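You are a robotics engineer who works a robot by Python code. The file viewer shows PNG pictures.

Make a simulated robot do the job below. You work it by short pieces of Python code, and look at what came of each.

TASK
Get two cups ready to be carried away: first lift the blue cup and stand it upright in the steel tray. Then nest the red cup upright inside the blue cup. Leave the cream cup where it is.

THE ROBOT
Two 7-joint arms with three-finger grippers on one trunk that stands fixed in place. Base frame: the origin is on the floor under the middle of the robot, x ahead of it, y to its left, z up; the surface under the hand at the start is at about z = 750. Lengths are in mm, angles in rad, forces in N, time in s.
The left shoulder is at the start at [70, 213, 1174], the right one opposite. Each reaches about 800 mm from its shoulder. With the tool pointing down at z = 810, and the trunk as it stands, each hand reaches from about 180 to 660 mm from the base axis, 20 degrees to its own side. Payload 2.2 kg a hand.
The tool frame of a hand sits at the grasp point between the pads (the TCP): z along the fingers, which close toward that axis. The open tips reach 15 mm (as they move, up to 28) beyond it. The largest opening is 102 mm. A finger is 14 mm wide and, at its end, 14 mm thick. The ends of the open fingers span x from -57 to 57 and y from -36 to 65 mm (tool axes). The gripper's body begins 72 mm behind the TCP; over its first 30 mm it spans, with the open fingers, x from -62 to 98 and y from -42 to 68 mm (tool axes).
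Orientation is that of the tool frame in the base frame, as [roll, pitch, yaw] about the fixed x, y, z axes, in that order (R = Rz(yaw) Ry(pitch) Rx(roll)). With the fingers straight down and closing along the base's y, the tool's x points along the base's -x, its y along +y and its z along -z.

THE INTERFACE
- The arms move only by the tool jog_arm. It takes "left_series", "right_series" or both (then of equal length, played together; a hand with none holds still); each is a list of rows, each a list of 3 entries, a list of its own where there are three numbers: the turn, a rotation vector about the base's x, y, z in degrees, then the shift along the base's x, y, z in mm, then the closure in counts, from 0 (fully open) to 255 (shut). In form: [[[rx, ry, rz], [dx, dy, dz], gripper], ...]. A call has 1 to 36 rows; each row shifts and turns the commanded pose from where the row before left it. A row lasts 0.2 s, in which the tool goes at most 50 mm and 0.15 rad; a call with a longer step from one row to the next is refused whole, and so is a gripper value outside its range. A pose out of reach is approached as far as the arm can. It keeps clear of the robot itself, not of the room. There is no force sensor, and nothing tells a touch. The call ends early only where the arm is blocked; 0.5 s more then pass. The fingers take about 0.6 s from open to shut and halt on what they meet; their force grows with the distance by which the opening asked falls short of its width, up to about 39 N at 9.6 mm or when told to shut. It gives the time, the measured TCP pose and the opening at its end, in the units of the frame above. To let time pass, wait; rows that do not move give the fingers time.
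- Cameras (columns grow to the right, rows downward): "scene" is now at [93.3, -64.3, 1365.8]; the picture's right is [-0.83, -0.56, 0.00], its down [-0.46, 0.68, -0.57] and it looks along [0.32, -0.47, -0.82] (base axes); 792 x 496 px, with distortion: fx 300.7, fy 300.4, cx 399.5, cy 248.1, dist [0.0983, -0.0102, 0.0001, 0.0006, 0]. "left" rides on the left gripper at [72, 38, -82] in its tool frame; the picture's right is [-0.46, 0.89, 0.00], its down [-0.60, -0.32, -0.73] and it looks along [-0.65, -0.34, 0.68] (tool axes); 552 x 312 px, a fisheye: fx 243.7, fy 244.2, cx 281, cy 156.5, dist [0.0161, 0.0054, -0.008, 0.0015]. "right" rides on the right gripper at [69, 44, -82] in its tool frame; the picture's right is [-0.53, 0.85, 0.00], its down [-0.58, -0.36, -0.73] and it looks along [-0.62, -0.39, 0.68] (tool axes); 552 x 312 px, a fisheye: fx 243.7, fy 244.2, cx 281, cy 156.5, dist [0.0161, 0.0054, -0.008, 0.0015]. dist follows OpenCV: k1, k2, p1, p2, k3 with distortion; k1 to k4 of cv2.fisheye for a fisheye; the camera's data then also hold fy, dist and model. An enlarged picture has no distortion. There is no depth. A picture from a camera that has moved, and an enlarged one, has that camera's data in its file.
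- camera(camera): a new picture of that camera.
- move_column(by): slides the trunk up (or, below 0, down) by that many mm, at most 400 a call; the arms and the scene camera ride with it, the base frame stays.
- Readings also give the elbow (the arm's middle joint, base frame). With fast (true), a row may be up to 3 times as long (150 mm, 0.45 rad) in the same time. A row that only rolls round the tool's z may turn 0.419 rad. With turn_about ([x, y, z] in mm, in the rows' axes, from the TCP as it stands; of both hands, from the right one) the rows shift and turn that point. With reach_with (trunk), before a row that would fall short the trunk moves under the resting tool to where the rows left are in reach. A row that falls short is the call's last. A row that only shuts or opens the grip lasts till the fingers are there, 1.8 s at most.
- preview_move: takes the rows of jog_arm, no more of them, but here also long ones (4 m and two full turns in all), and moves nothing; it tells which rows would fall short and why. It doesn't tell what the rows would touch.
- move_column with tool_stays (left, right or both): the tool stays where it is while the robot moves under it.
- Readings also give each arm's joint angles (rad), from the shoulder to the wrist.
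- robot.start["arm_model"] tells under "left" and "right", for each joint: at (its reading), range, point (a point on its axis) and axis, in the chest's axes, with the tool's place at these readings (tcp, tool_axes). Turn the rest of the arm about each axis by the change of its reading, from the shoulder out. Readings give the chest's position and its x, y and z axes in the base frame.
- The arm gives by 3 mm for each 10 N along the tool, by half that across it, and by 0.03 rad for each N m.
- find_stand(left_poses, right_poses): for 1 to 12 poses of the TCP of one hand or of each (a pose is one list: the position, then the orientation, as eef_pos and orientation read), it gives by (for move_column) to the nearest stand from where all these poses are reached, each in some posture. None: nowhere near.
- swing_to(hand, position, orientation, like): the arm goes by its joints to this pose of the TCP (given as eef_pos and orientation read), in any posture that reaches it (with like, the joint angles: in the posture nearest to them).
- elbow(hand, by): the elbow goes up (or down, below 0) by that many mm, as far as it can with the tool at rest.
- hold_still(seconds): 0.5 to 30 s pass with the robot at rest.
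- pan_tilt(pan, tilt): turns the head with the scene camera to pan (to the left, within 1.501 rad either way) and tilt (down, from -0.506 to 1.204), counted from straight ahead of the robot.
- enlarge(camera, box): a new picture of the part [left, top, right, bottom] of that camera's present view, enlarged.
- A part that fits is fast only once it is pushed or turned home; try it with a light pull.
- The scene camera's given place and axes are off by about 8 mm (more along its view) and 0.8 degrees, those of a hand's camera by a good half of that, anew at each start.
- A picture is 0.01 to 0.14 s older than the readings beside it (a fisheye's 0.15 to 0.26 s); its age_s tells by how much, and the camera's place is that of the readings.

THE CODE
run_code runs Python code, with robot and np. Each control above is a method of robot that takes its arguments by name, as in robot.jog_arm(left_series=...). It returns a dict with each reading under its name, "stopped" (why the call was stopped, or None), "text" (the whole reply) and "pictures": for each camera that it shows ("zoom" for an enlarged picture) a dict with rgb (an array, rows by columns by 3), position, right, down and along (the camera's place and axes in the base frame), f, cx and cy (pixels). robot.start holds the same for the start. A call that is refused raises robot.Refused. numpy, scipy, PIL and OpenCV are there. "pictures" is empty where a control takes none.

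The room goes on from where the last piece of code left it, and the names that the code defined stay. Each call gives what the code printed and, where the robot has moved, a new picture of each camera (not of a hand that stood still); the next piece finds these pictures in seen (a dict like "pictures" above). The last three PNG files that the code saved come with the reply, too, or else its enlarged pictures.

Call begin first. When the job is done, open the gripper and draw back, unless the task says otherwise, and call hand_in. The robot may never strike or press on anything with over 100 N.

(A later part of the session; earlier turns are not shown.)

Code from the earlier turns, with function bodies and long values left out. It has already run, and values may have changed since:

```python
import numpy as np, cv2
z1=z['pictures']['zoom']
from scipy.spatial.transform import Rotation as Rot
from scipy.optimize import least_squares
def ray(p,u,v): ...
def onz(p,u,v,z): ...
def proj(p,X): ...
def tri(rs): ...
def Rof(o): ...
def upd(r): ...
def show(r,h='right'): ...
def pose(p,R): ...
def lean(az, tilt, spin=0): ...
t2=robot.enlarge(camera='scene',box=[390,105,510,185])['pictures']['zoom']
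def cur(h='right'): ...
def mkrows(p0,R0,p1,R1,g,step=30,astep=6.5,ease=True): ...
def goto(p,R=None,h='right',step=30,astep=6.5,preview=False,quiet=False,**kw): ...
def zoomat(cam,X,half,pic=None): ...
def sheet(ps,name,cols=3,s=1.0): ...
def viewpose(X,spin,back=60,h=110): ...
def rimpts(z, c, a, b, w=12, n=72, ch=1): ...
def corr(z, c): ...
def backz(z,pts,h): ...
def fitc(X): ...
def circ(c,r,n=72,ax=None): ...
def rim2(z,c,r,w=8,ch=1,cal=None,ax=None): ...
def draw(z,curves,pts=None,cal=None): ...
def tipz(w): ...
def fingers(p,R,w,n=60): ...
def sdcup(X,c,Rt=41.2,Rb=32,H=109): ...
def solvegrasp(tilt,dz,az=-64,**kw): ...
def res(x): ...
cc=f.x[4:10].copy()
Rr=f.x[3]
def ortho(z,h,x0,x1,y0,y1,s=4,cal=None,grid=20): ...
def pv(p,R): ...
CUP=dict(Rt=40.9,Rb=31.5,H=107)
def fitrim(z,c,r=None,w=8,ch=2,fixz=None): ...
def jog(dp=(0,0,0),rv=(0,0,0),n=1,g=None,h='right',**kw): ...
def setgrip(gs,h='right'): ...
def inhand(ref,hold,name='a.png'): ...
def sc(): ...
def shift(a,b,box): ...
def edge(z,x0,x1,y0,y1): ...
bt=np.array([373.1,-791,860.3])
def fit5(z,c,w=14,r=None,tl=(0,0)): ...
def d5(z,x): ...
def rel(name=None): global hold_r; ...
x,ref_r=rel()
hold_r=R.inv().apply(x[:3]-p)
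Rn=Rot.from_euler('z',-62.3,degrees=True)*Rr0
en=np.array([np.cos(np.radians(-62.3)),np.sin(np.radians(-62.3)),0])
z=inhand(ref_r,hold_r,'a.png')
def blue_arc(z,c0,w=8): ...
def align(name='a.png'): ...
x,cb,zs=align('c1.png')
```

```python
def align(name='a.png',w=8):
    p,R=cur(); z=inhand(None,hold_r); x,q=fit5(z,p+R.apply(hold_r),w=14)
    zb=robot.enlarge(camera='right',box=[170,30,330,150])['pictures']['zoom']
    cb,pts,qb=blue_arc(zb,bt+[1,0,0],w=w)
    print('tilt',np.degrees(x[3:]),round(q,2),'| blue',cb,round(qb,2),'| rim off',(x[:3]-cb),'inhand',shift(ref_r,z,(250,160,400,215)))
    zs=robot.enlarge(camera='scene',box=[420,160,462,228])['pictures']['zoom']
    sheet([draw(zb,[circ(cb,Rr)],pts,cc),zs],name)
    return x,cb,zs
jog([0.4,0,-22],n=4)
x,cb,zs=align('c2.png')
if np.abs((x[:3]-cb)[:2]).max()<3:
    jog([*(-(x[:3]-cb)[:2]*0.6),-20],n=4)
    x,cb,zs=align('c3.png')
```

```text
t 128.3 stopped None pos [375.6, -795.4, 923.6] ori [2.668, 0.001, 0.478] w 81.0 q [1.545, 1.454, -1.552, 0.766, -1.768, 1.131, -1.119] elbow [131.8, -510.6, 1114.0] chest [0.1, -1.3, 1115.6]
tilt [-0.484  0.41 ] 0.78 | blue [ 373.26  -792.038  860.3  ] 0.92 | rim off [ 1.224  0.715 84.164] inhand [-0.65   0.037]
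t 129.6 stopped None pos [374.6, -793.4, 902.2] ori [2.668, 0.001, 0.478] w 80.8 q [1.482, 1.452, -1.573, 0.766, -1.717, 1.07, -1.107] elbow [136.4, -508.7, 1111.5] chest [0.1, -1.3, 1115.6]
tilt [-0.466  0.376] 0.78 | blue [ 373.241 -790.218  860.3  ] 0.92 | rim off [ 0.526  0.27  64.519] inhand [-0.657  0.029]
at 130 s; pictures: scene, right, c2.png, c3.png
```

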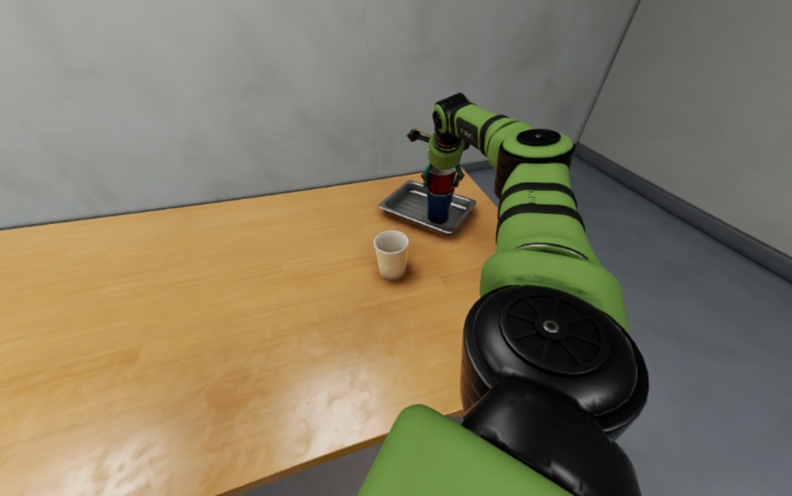

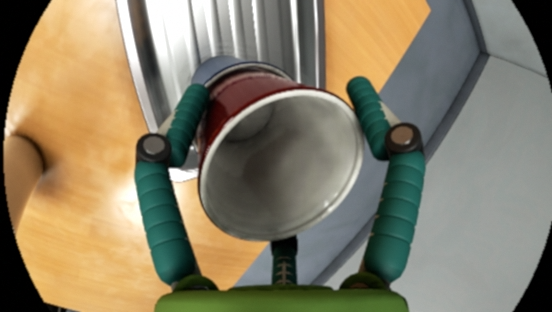

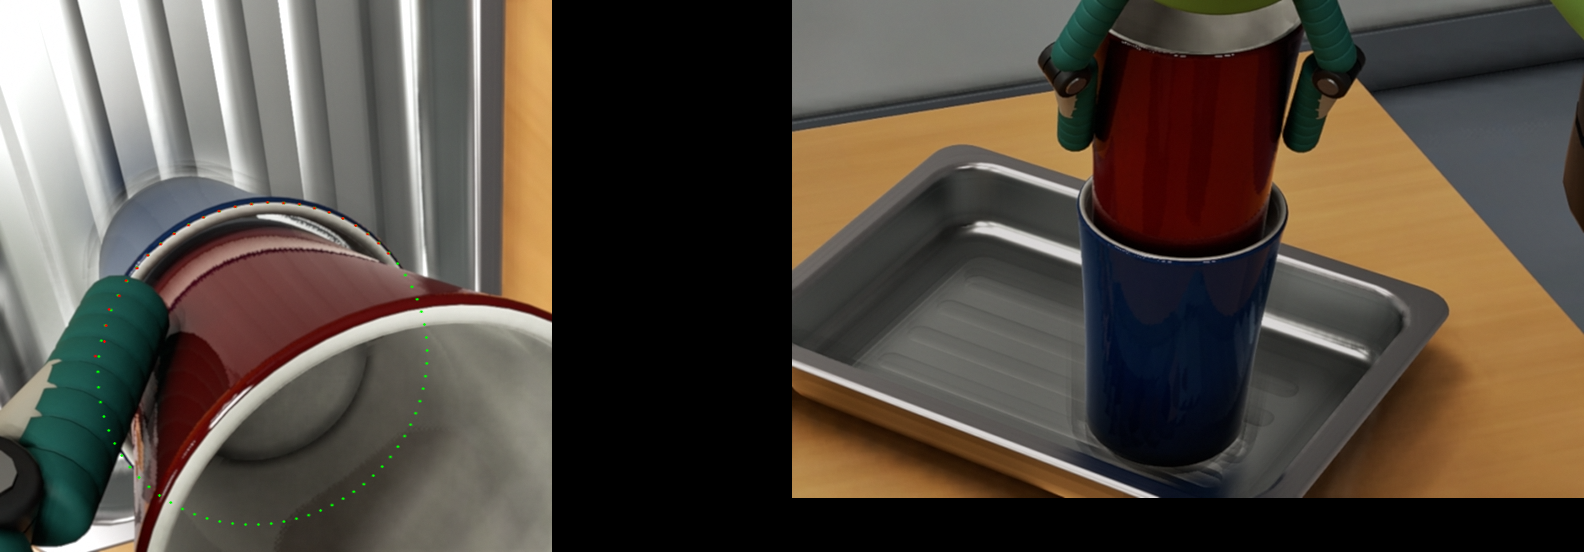

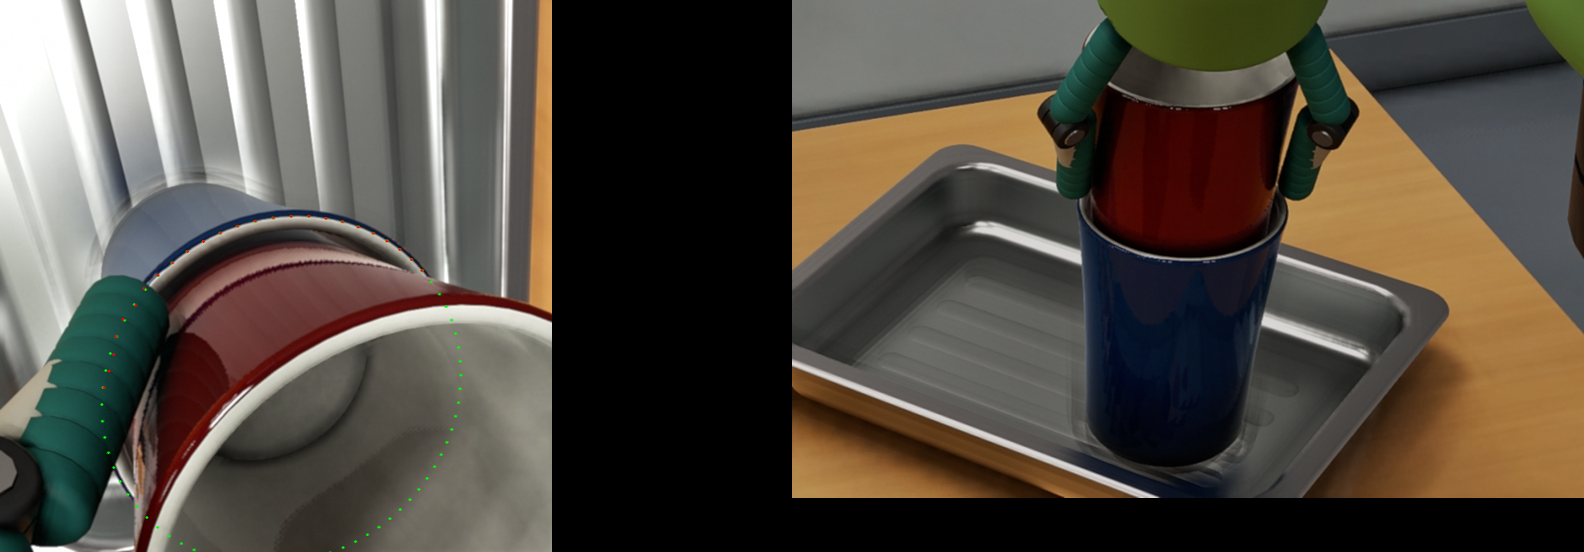

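```python
jog([0,0,-9.5],n=3)
x,cb,zs=align('c4.png')
p,R=cur(); print('finger gaps to blue',[round(sdcup(F,cb,**CUP).min(),1) for F in fingers(p,R,82)])
```

```text
t 130.7 stopped None pos [375.3, -794.5, 893.1] ori [2.668, 0.001, 0.478] w 80.8 q [1.454, 1.449, -1.581, 0.763, -1.696, 1.042, -1.103] elbow [135.6, -509.8, 1105.8] chest [0.1, -1.3, 1115.6]
tilt [-0.51   0.402] 0.78 | blue [ 373.31  -790.536  860.3  ] 0.92 | rim off [ 0.093  0.169 55.098] inhand [-0.651  0.047]
finger gaps to blue [np.float64(37.0), np.float64(2.6), np.float64(2.5)]
at 131 s; pictures: scene, right, c4.png
```

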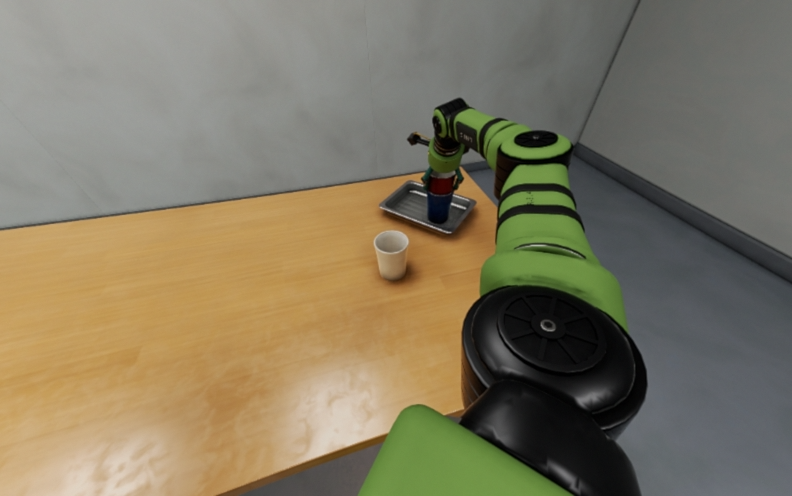

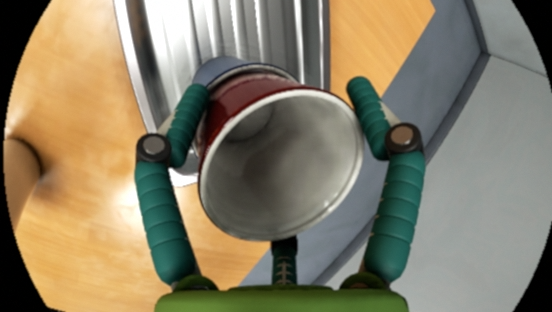

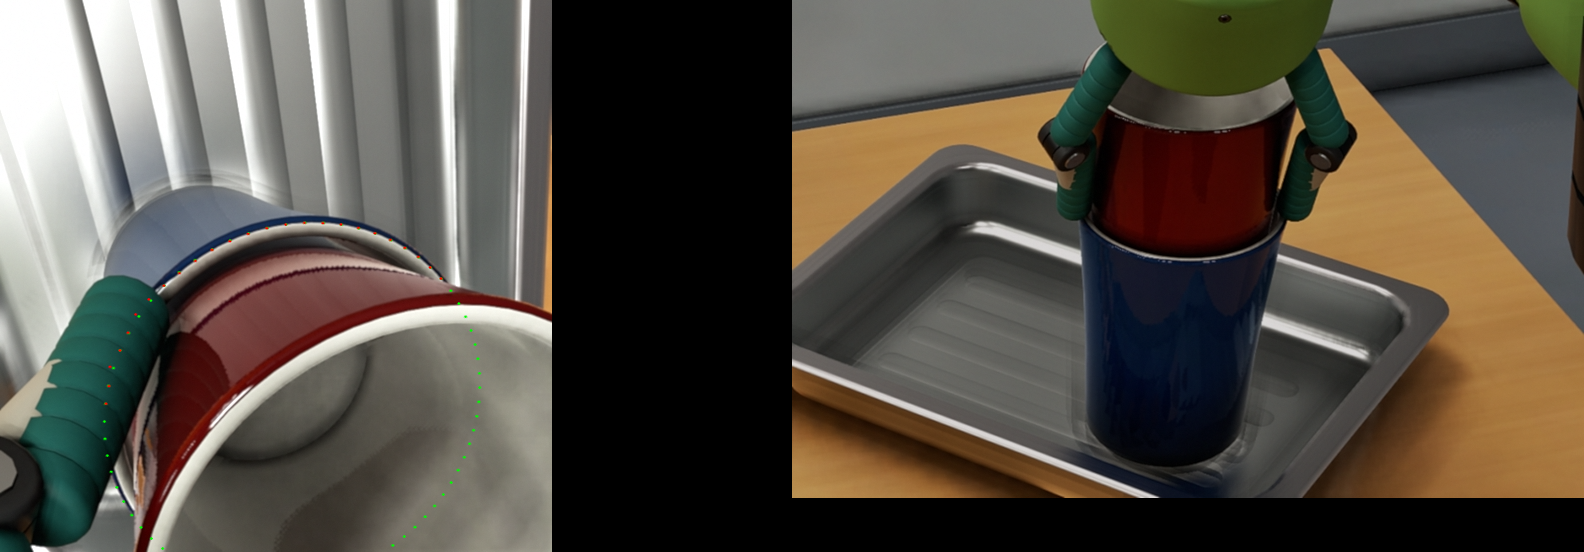

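```python
ims=[]
for g in (48,40,32,24):
    setgrip([g,g])
    ims.append(robot.enlarge(camera='scene',box=[420,160,462,228])['pictures']['zoom'])
sheet(ims,'c5.png',cols=2)
```

```text
t 131.3 stopped None pos [374.4, -794.2, 893.3] ori [2.668, 0.002, 0.478] w 81.3 q [1.452, 1.447, -1.581, 0.756, -1.696, 1.042, -1.107] elbow [135.6, -509.8, 1105.8] chest [-0.7, 0.9, 1116.9]
t 132.5 stopped None pos [375.3, -794.7, 893.8] ori [2.668, 0.002, 0.478] w 84.0 q [1.452, 1.447, -1.581, 0.759, -1.696, 1.042, -1.103] elbow [136.4, -510.1, 1110.4] chest [-0.4, 0.5, 1116.8]
t 133.1 stopped None pos [375.3, -794.7, 893.9] ori [2.668, 0.002, 0.478] w 86.8 q [1.452, 1.447, -1.581, 0.759, -1.696, 1.042, -1.103] elbow [132.8, -507.3, 1106.9] chest [-0.4, 0.5, 1116.8]
t 133.7 stopped None pos [375.3, -794.7, 893.9] ori [2.668, 0.002, 0.478] w 89.7 q [1.452, 1.447, -1.581, 0.759, -1.696, 1.042, -1.103] elbow [132.8, -507.3, 1106.9] chest [-0.4, 0.5, 1116.8]
at 134 s; pictures: scene, right, c5.png
```

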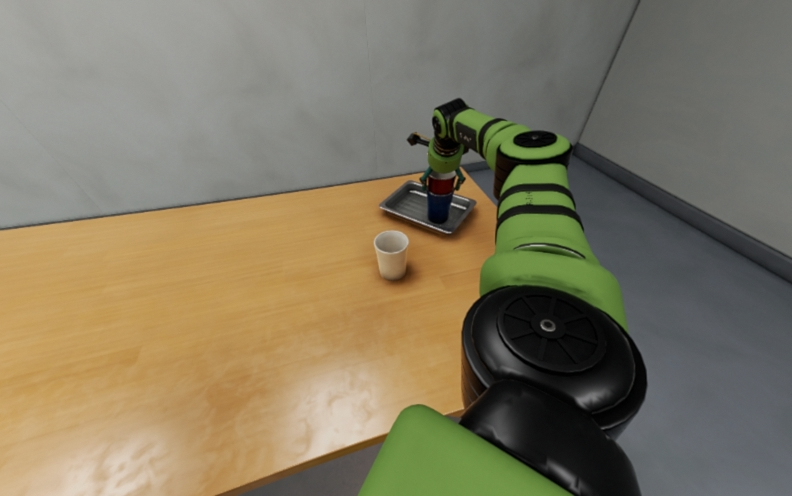

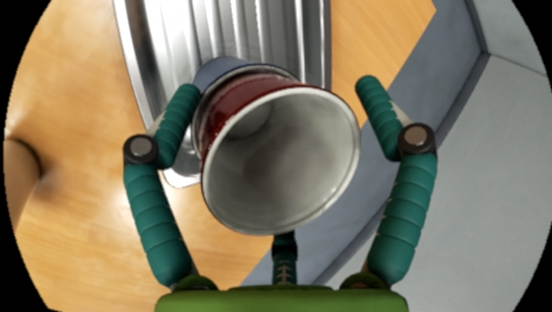

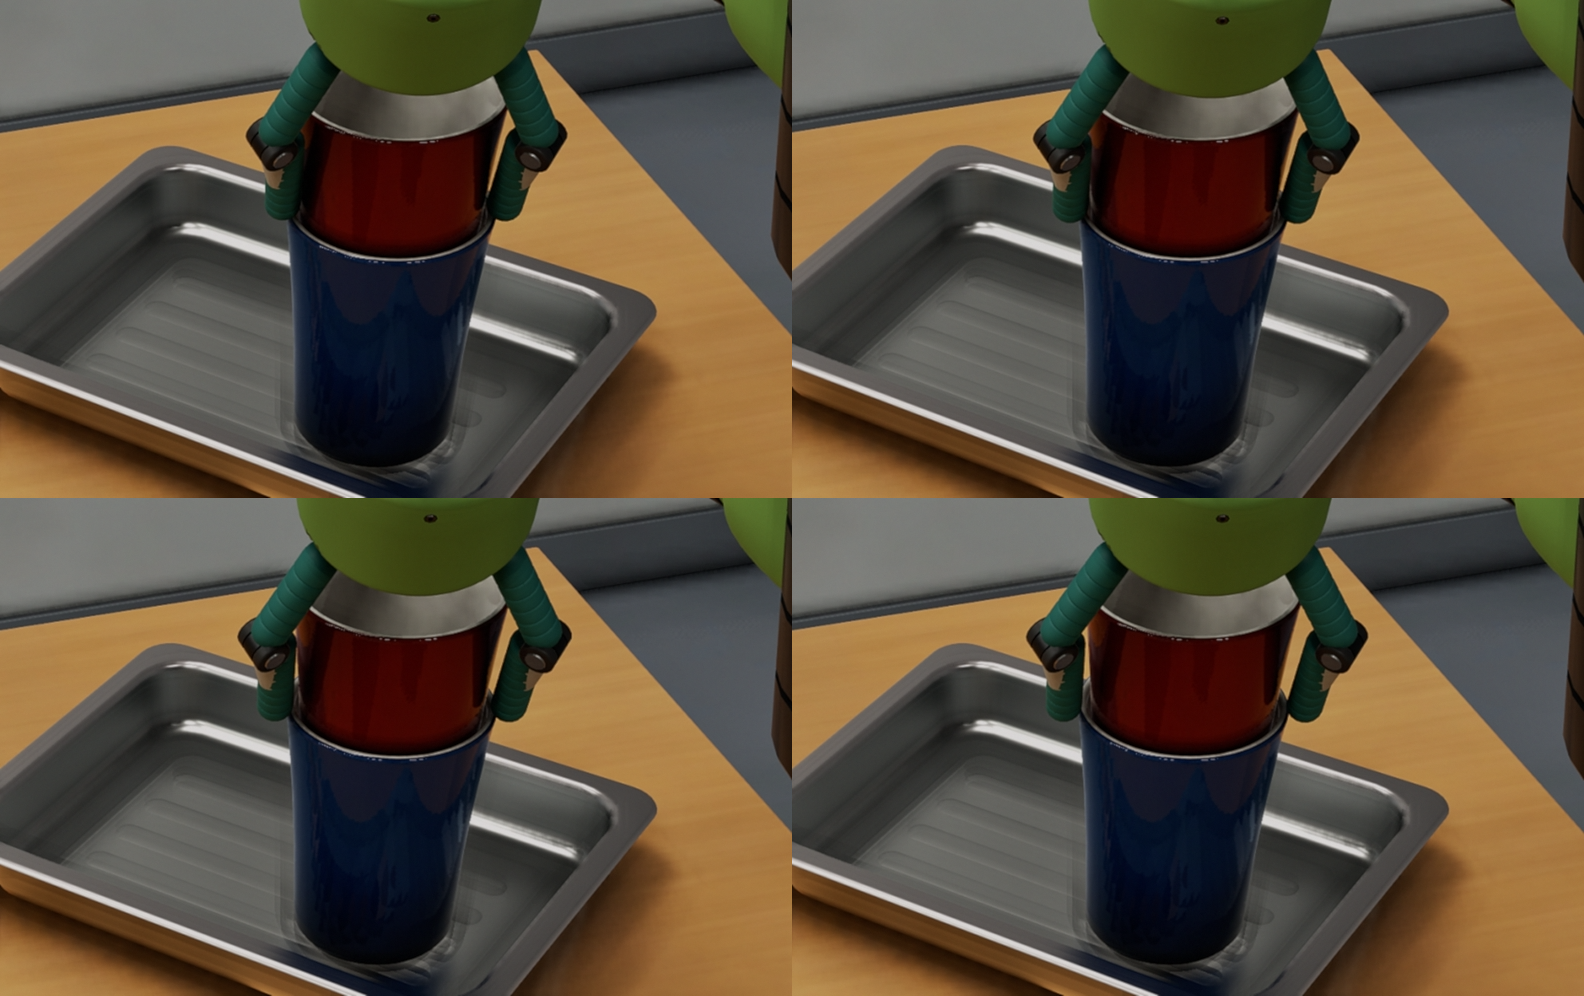

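```python
setgrip([12,0,0])
z=inhand(None,hold_r); xr,q=fit5(z,x[:3]-[0,0,5],w=14); print('red',xr[:3],np.degrees(xr[3:]),q)
zb=robot.enlarge(camera='right',box=[170,30,330,150])['pictures']['zoom']
cb,pts,qb=blue_arc(zb,bt,w=8); print('blue',cb,qb)
jog(-en*3+[0,0,20],n=3)
jog([0,0,55],n=4)
z2=zoomat('right',xr[:3]-[0,0,30],95); xr2,q=fit5(z2,xr[:3],w=12); print('red',xr2[:3],np.degrees(xr2[3:]),q)
zs=robot.enlarge(camera='scene',box=[420,165,462,228])['pictures']['zoom']
sheet([d5(z2,xr2),zb],'c6.png')
sheet([zs],'c7.png',s=1.8)
```

```text
t 134.9 stopped None pos [375.3, -794.8, 893.9] ori [2.668, 0.002, 0.478] w 99.7 q [1.452, 1.447, -1.581, 0.759, -1.696, 1.042, -1.103] elbow [132.8, -507.3, 1106.9] chest [-0.4, 0.5, 1116.8]
red [ 372.984 -791.442  911.029] [-0.15   0.201] 0.8611111111111112
blue [ 373.075 -791.483  860.3  ] 0.96
t 136.0 stopped None pos [371.6, -792.4, 912.8] ori [2.668, 0.002, 0.478] w 99.7 q [1.503, 1.473, -1.55, 0.806, -1.758, 1.107, -1.091] elbow [127.6, -512.3, 1113.6] chest [-0.4, 0.6, 1116.8]
t 137.4 stopped None pos [374.1, -791.6, 968.2] ori [2.668, 0.002, 0.478] w 99.7 q [1.639, 1.457, -1.452, 0.789, -1.89, 1.276, -1.14] elbow [130.2, -511.4, 1125.2] chest [-0.4, 0.6, 1116.8]
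red [ 373.624 -792.793  914.054] [-0.068 -0.338] 1.0
at 137 s; pictures: scene, right, c6.png, c7.png
```

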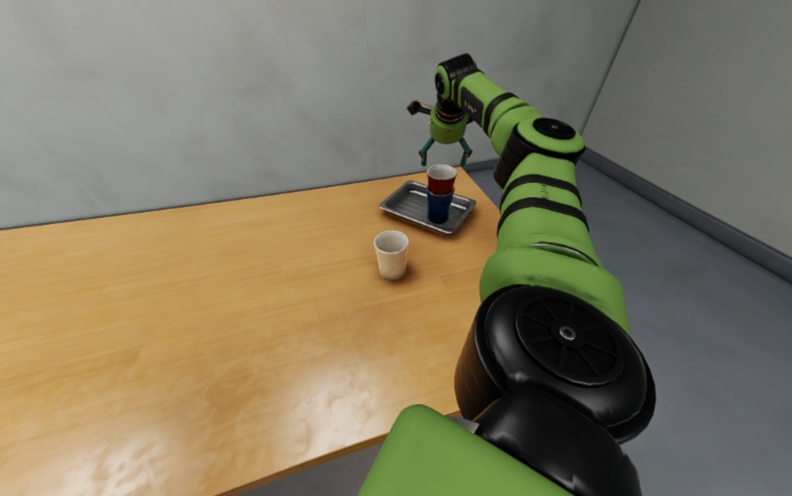

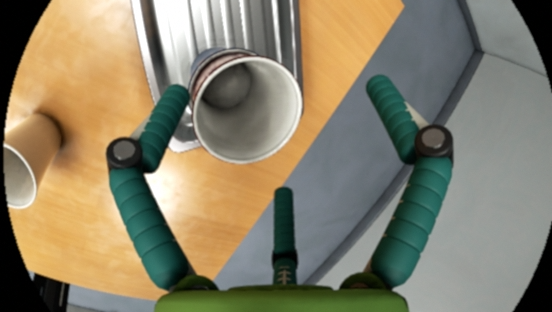

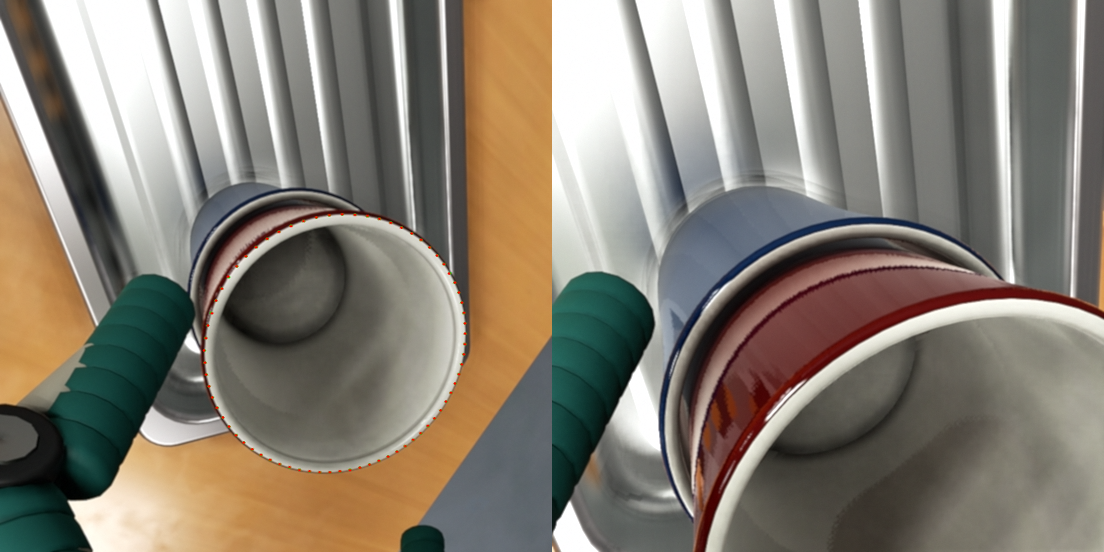

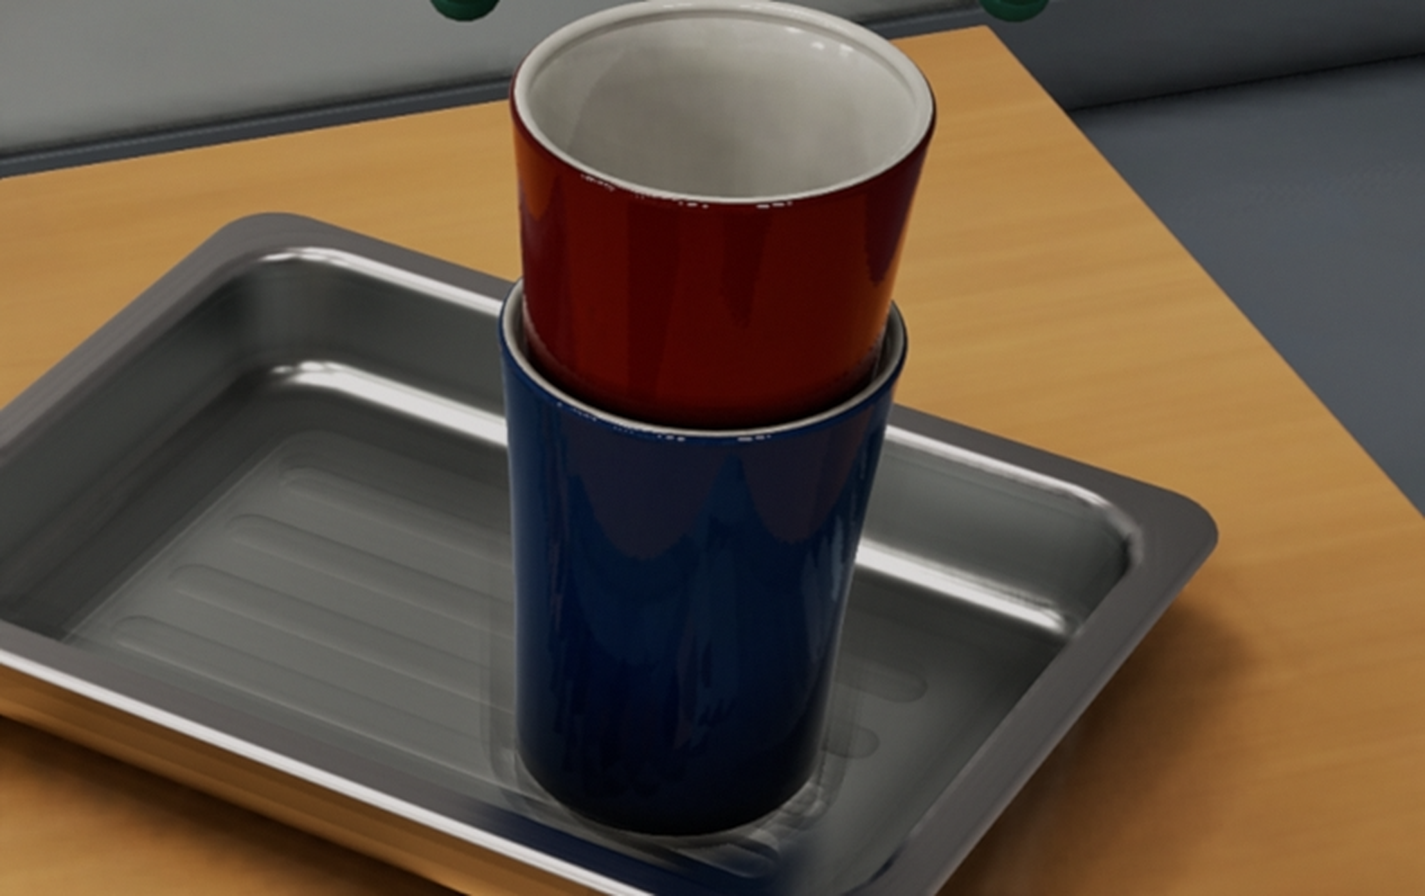

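```python
r=goto(np.array([360,-765,1020.]),step=20)
r=goto(np.array([290,-560,1080.]),lean(0,0,-152),step=30)
r=upd(robot.hold_still(seconds=3))
full=robot.camera(camera='scene')['pictures']['scene']
zf=robot.enlarge(camera='scene',box=[360,155,490,290])['pictures']['zoom']
cream0=onz(z1,277,267,854); print('cream at start',cream0)
corn=[onz(t2,*a,780) for a in [(522,434),(62,222),(276,41),(712,219)]]
edges=np.vstack([np.linspace(corn[i],corn[(i+1)%4],15) for i in range(4)])
sheet([draw(zf,[circ(cream0,40,36),edges])],'c8.png',s=1.7)
```

```text
t 138.7 stopped None pos [358.4, -765.4, 1019.8] ori [2.666, 0.002, 0.478] w 99.7 q [1.737, 1.548, -1.363, 1.025, -2.007, 1.478, -1.061] elbow [102.4, -512.4, 1127.6] chest [-0.4, 0.5, 1116.8]
t 141.7 stopped None pos [291.2, -559.9, 1080.7] ori [-3.141, -0.001, 0.488] w 99.7 q [0.888, 1.787, -0.452, 1.588, -1.41, 2.012, -0.572] elbow [45.8, -512.5, 1170.8] chest [-0.6, 1.1, 1118.6]
cream at start [ 379.113 -531.536  854.   ]
at 145 s; pictures: scene, right, c8.png
```

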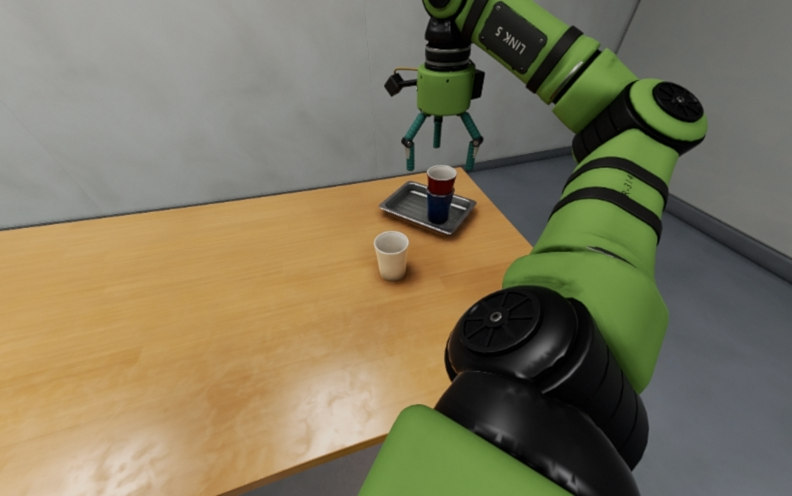

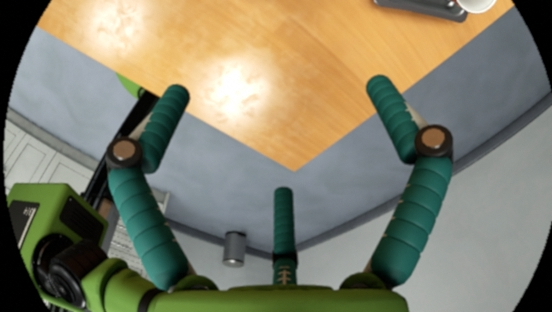

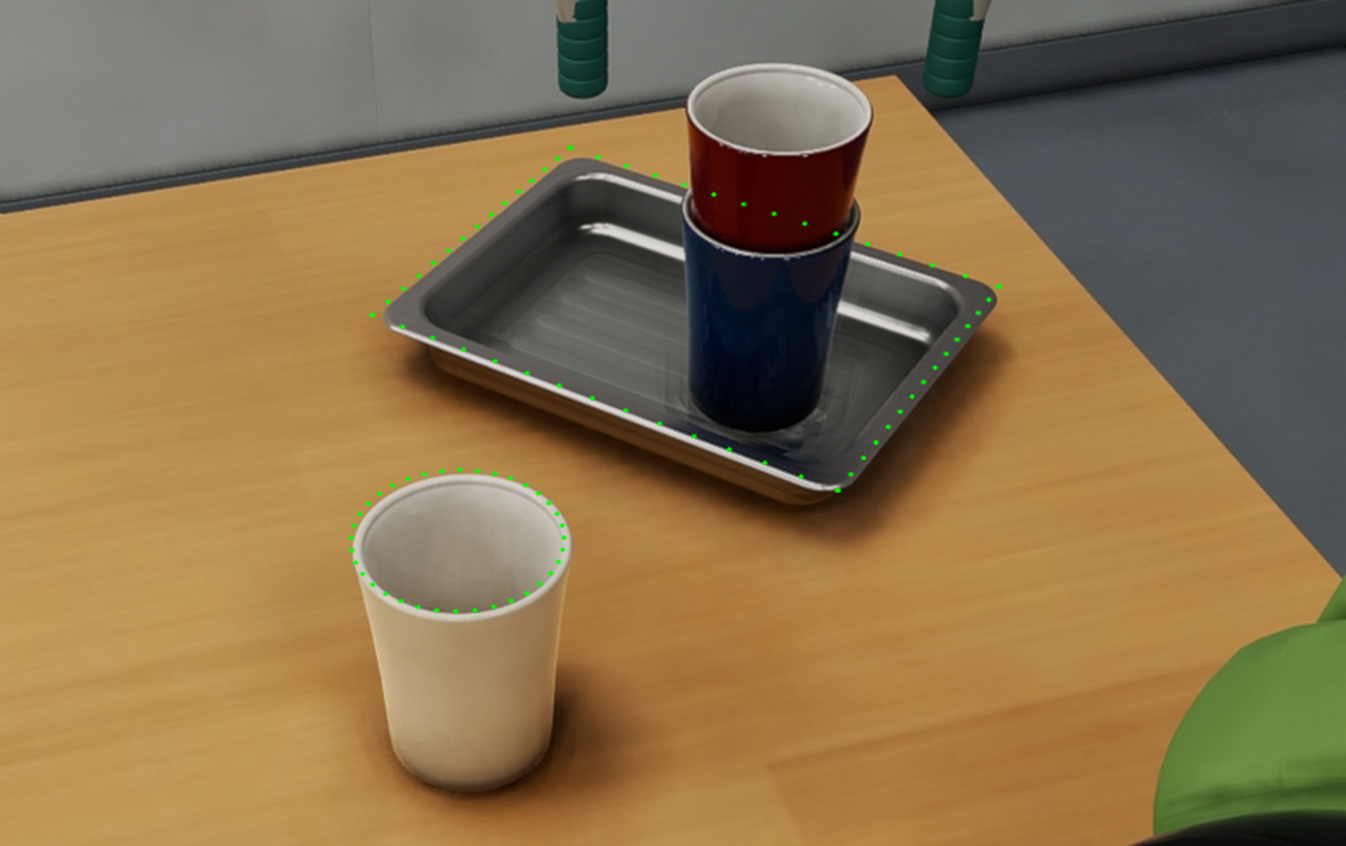

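Request:
hand_in()

```text
Handed in.
```

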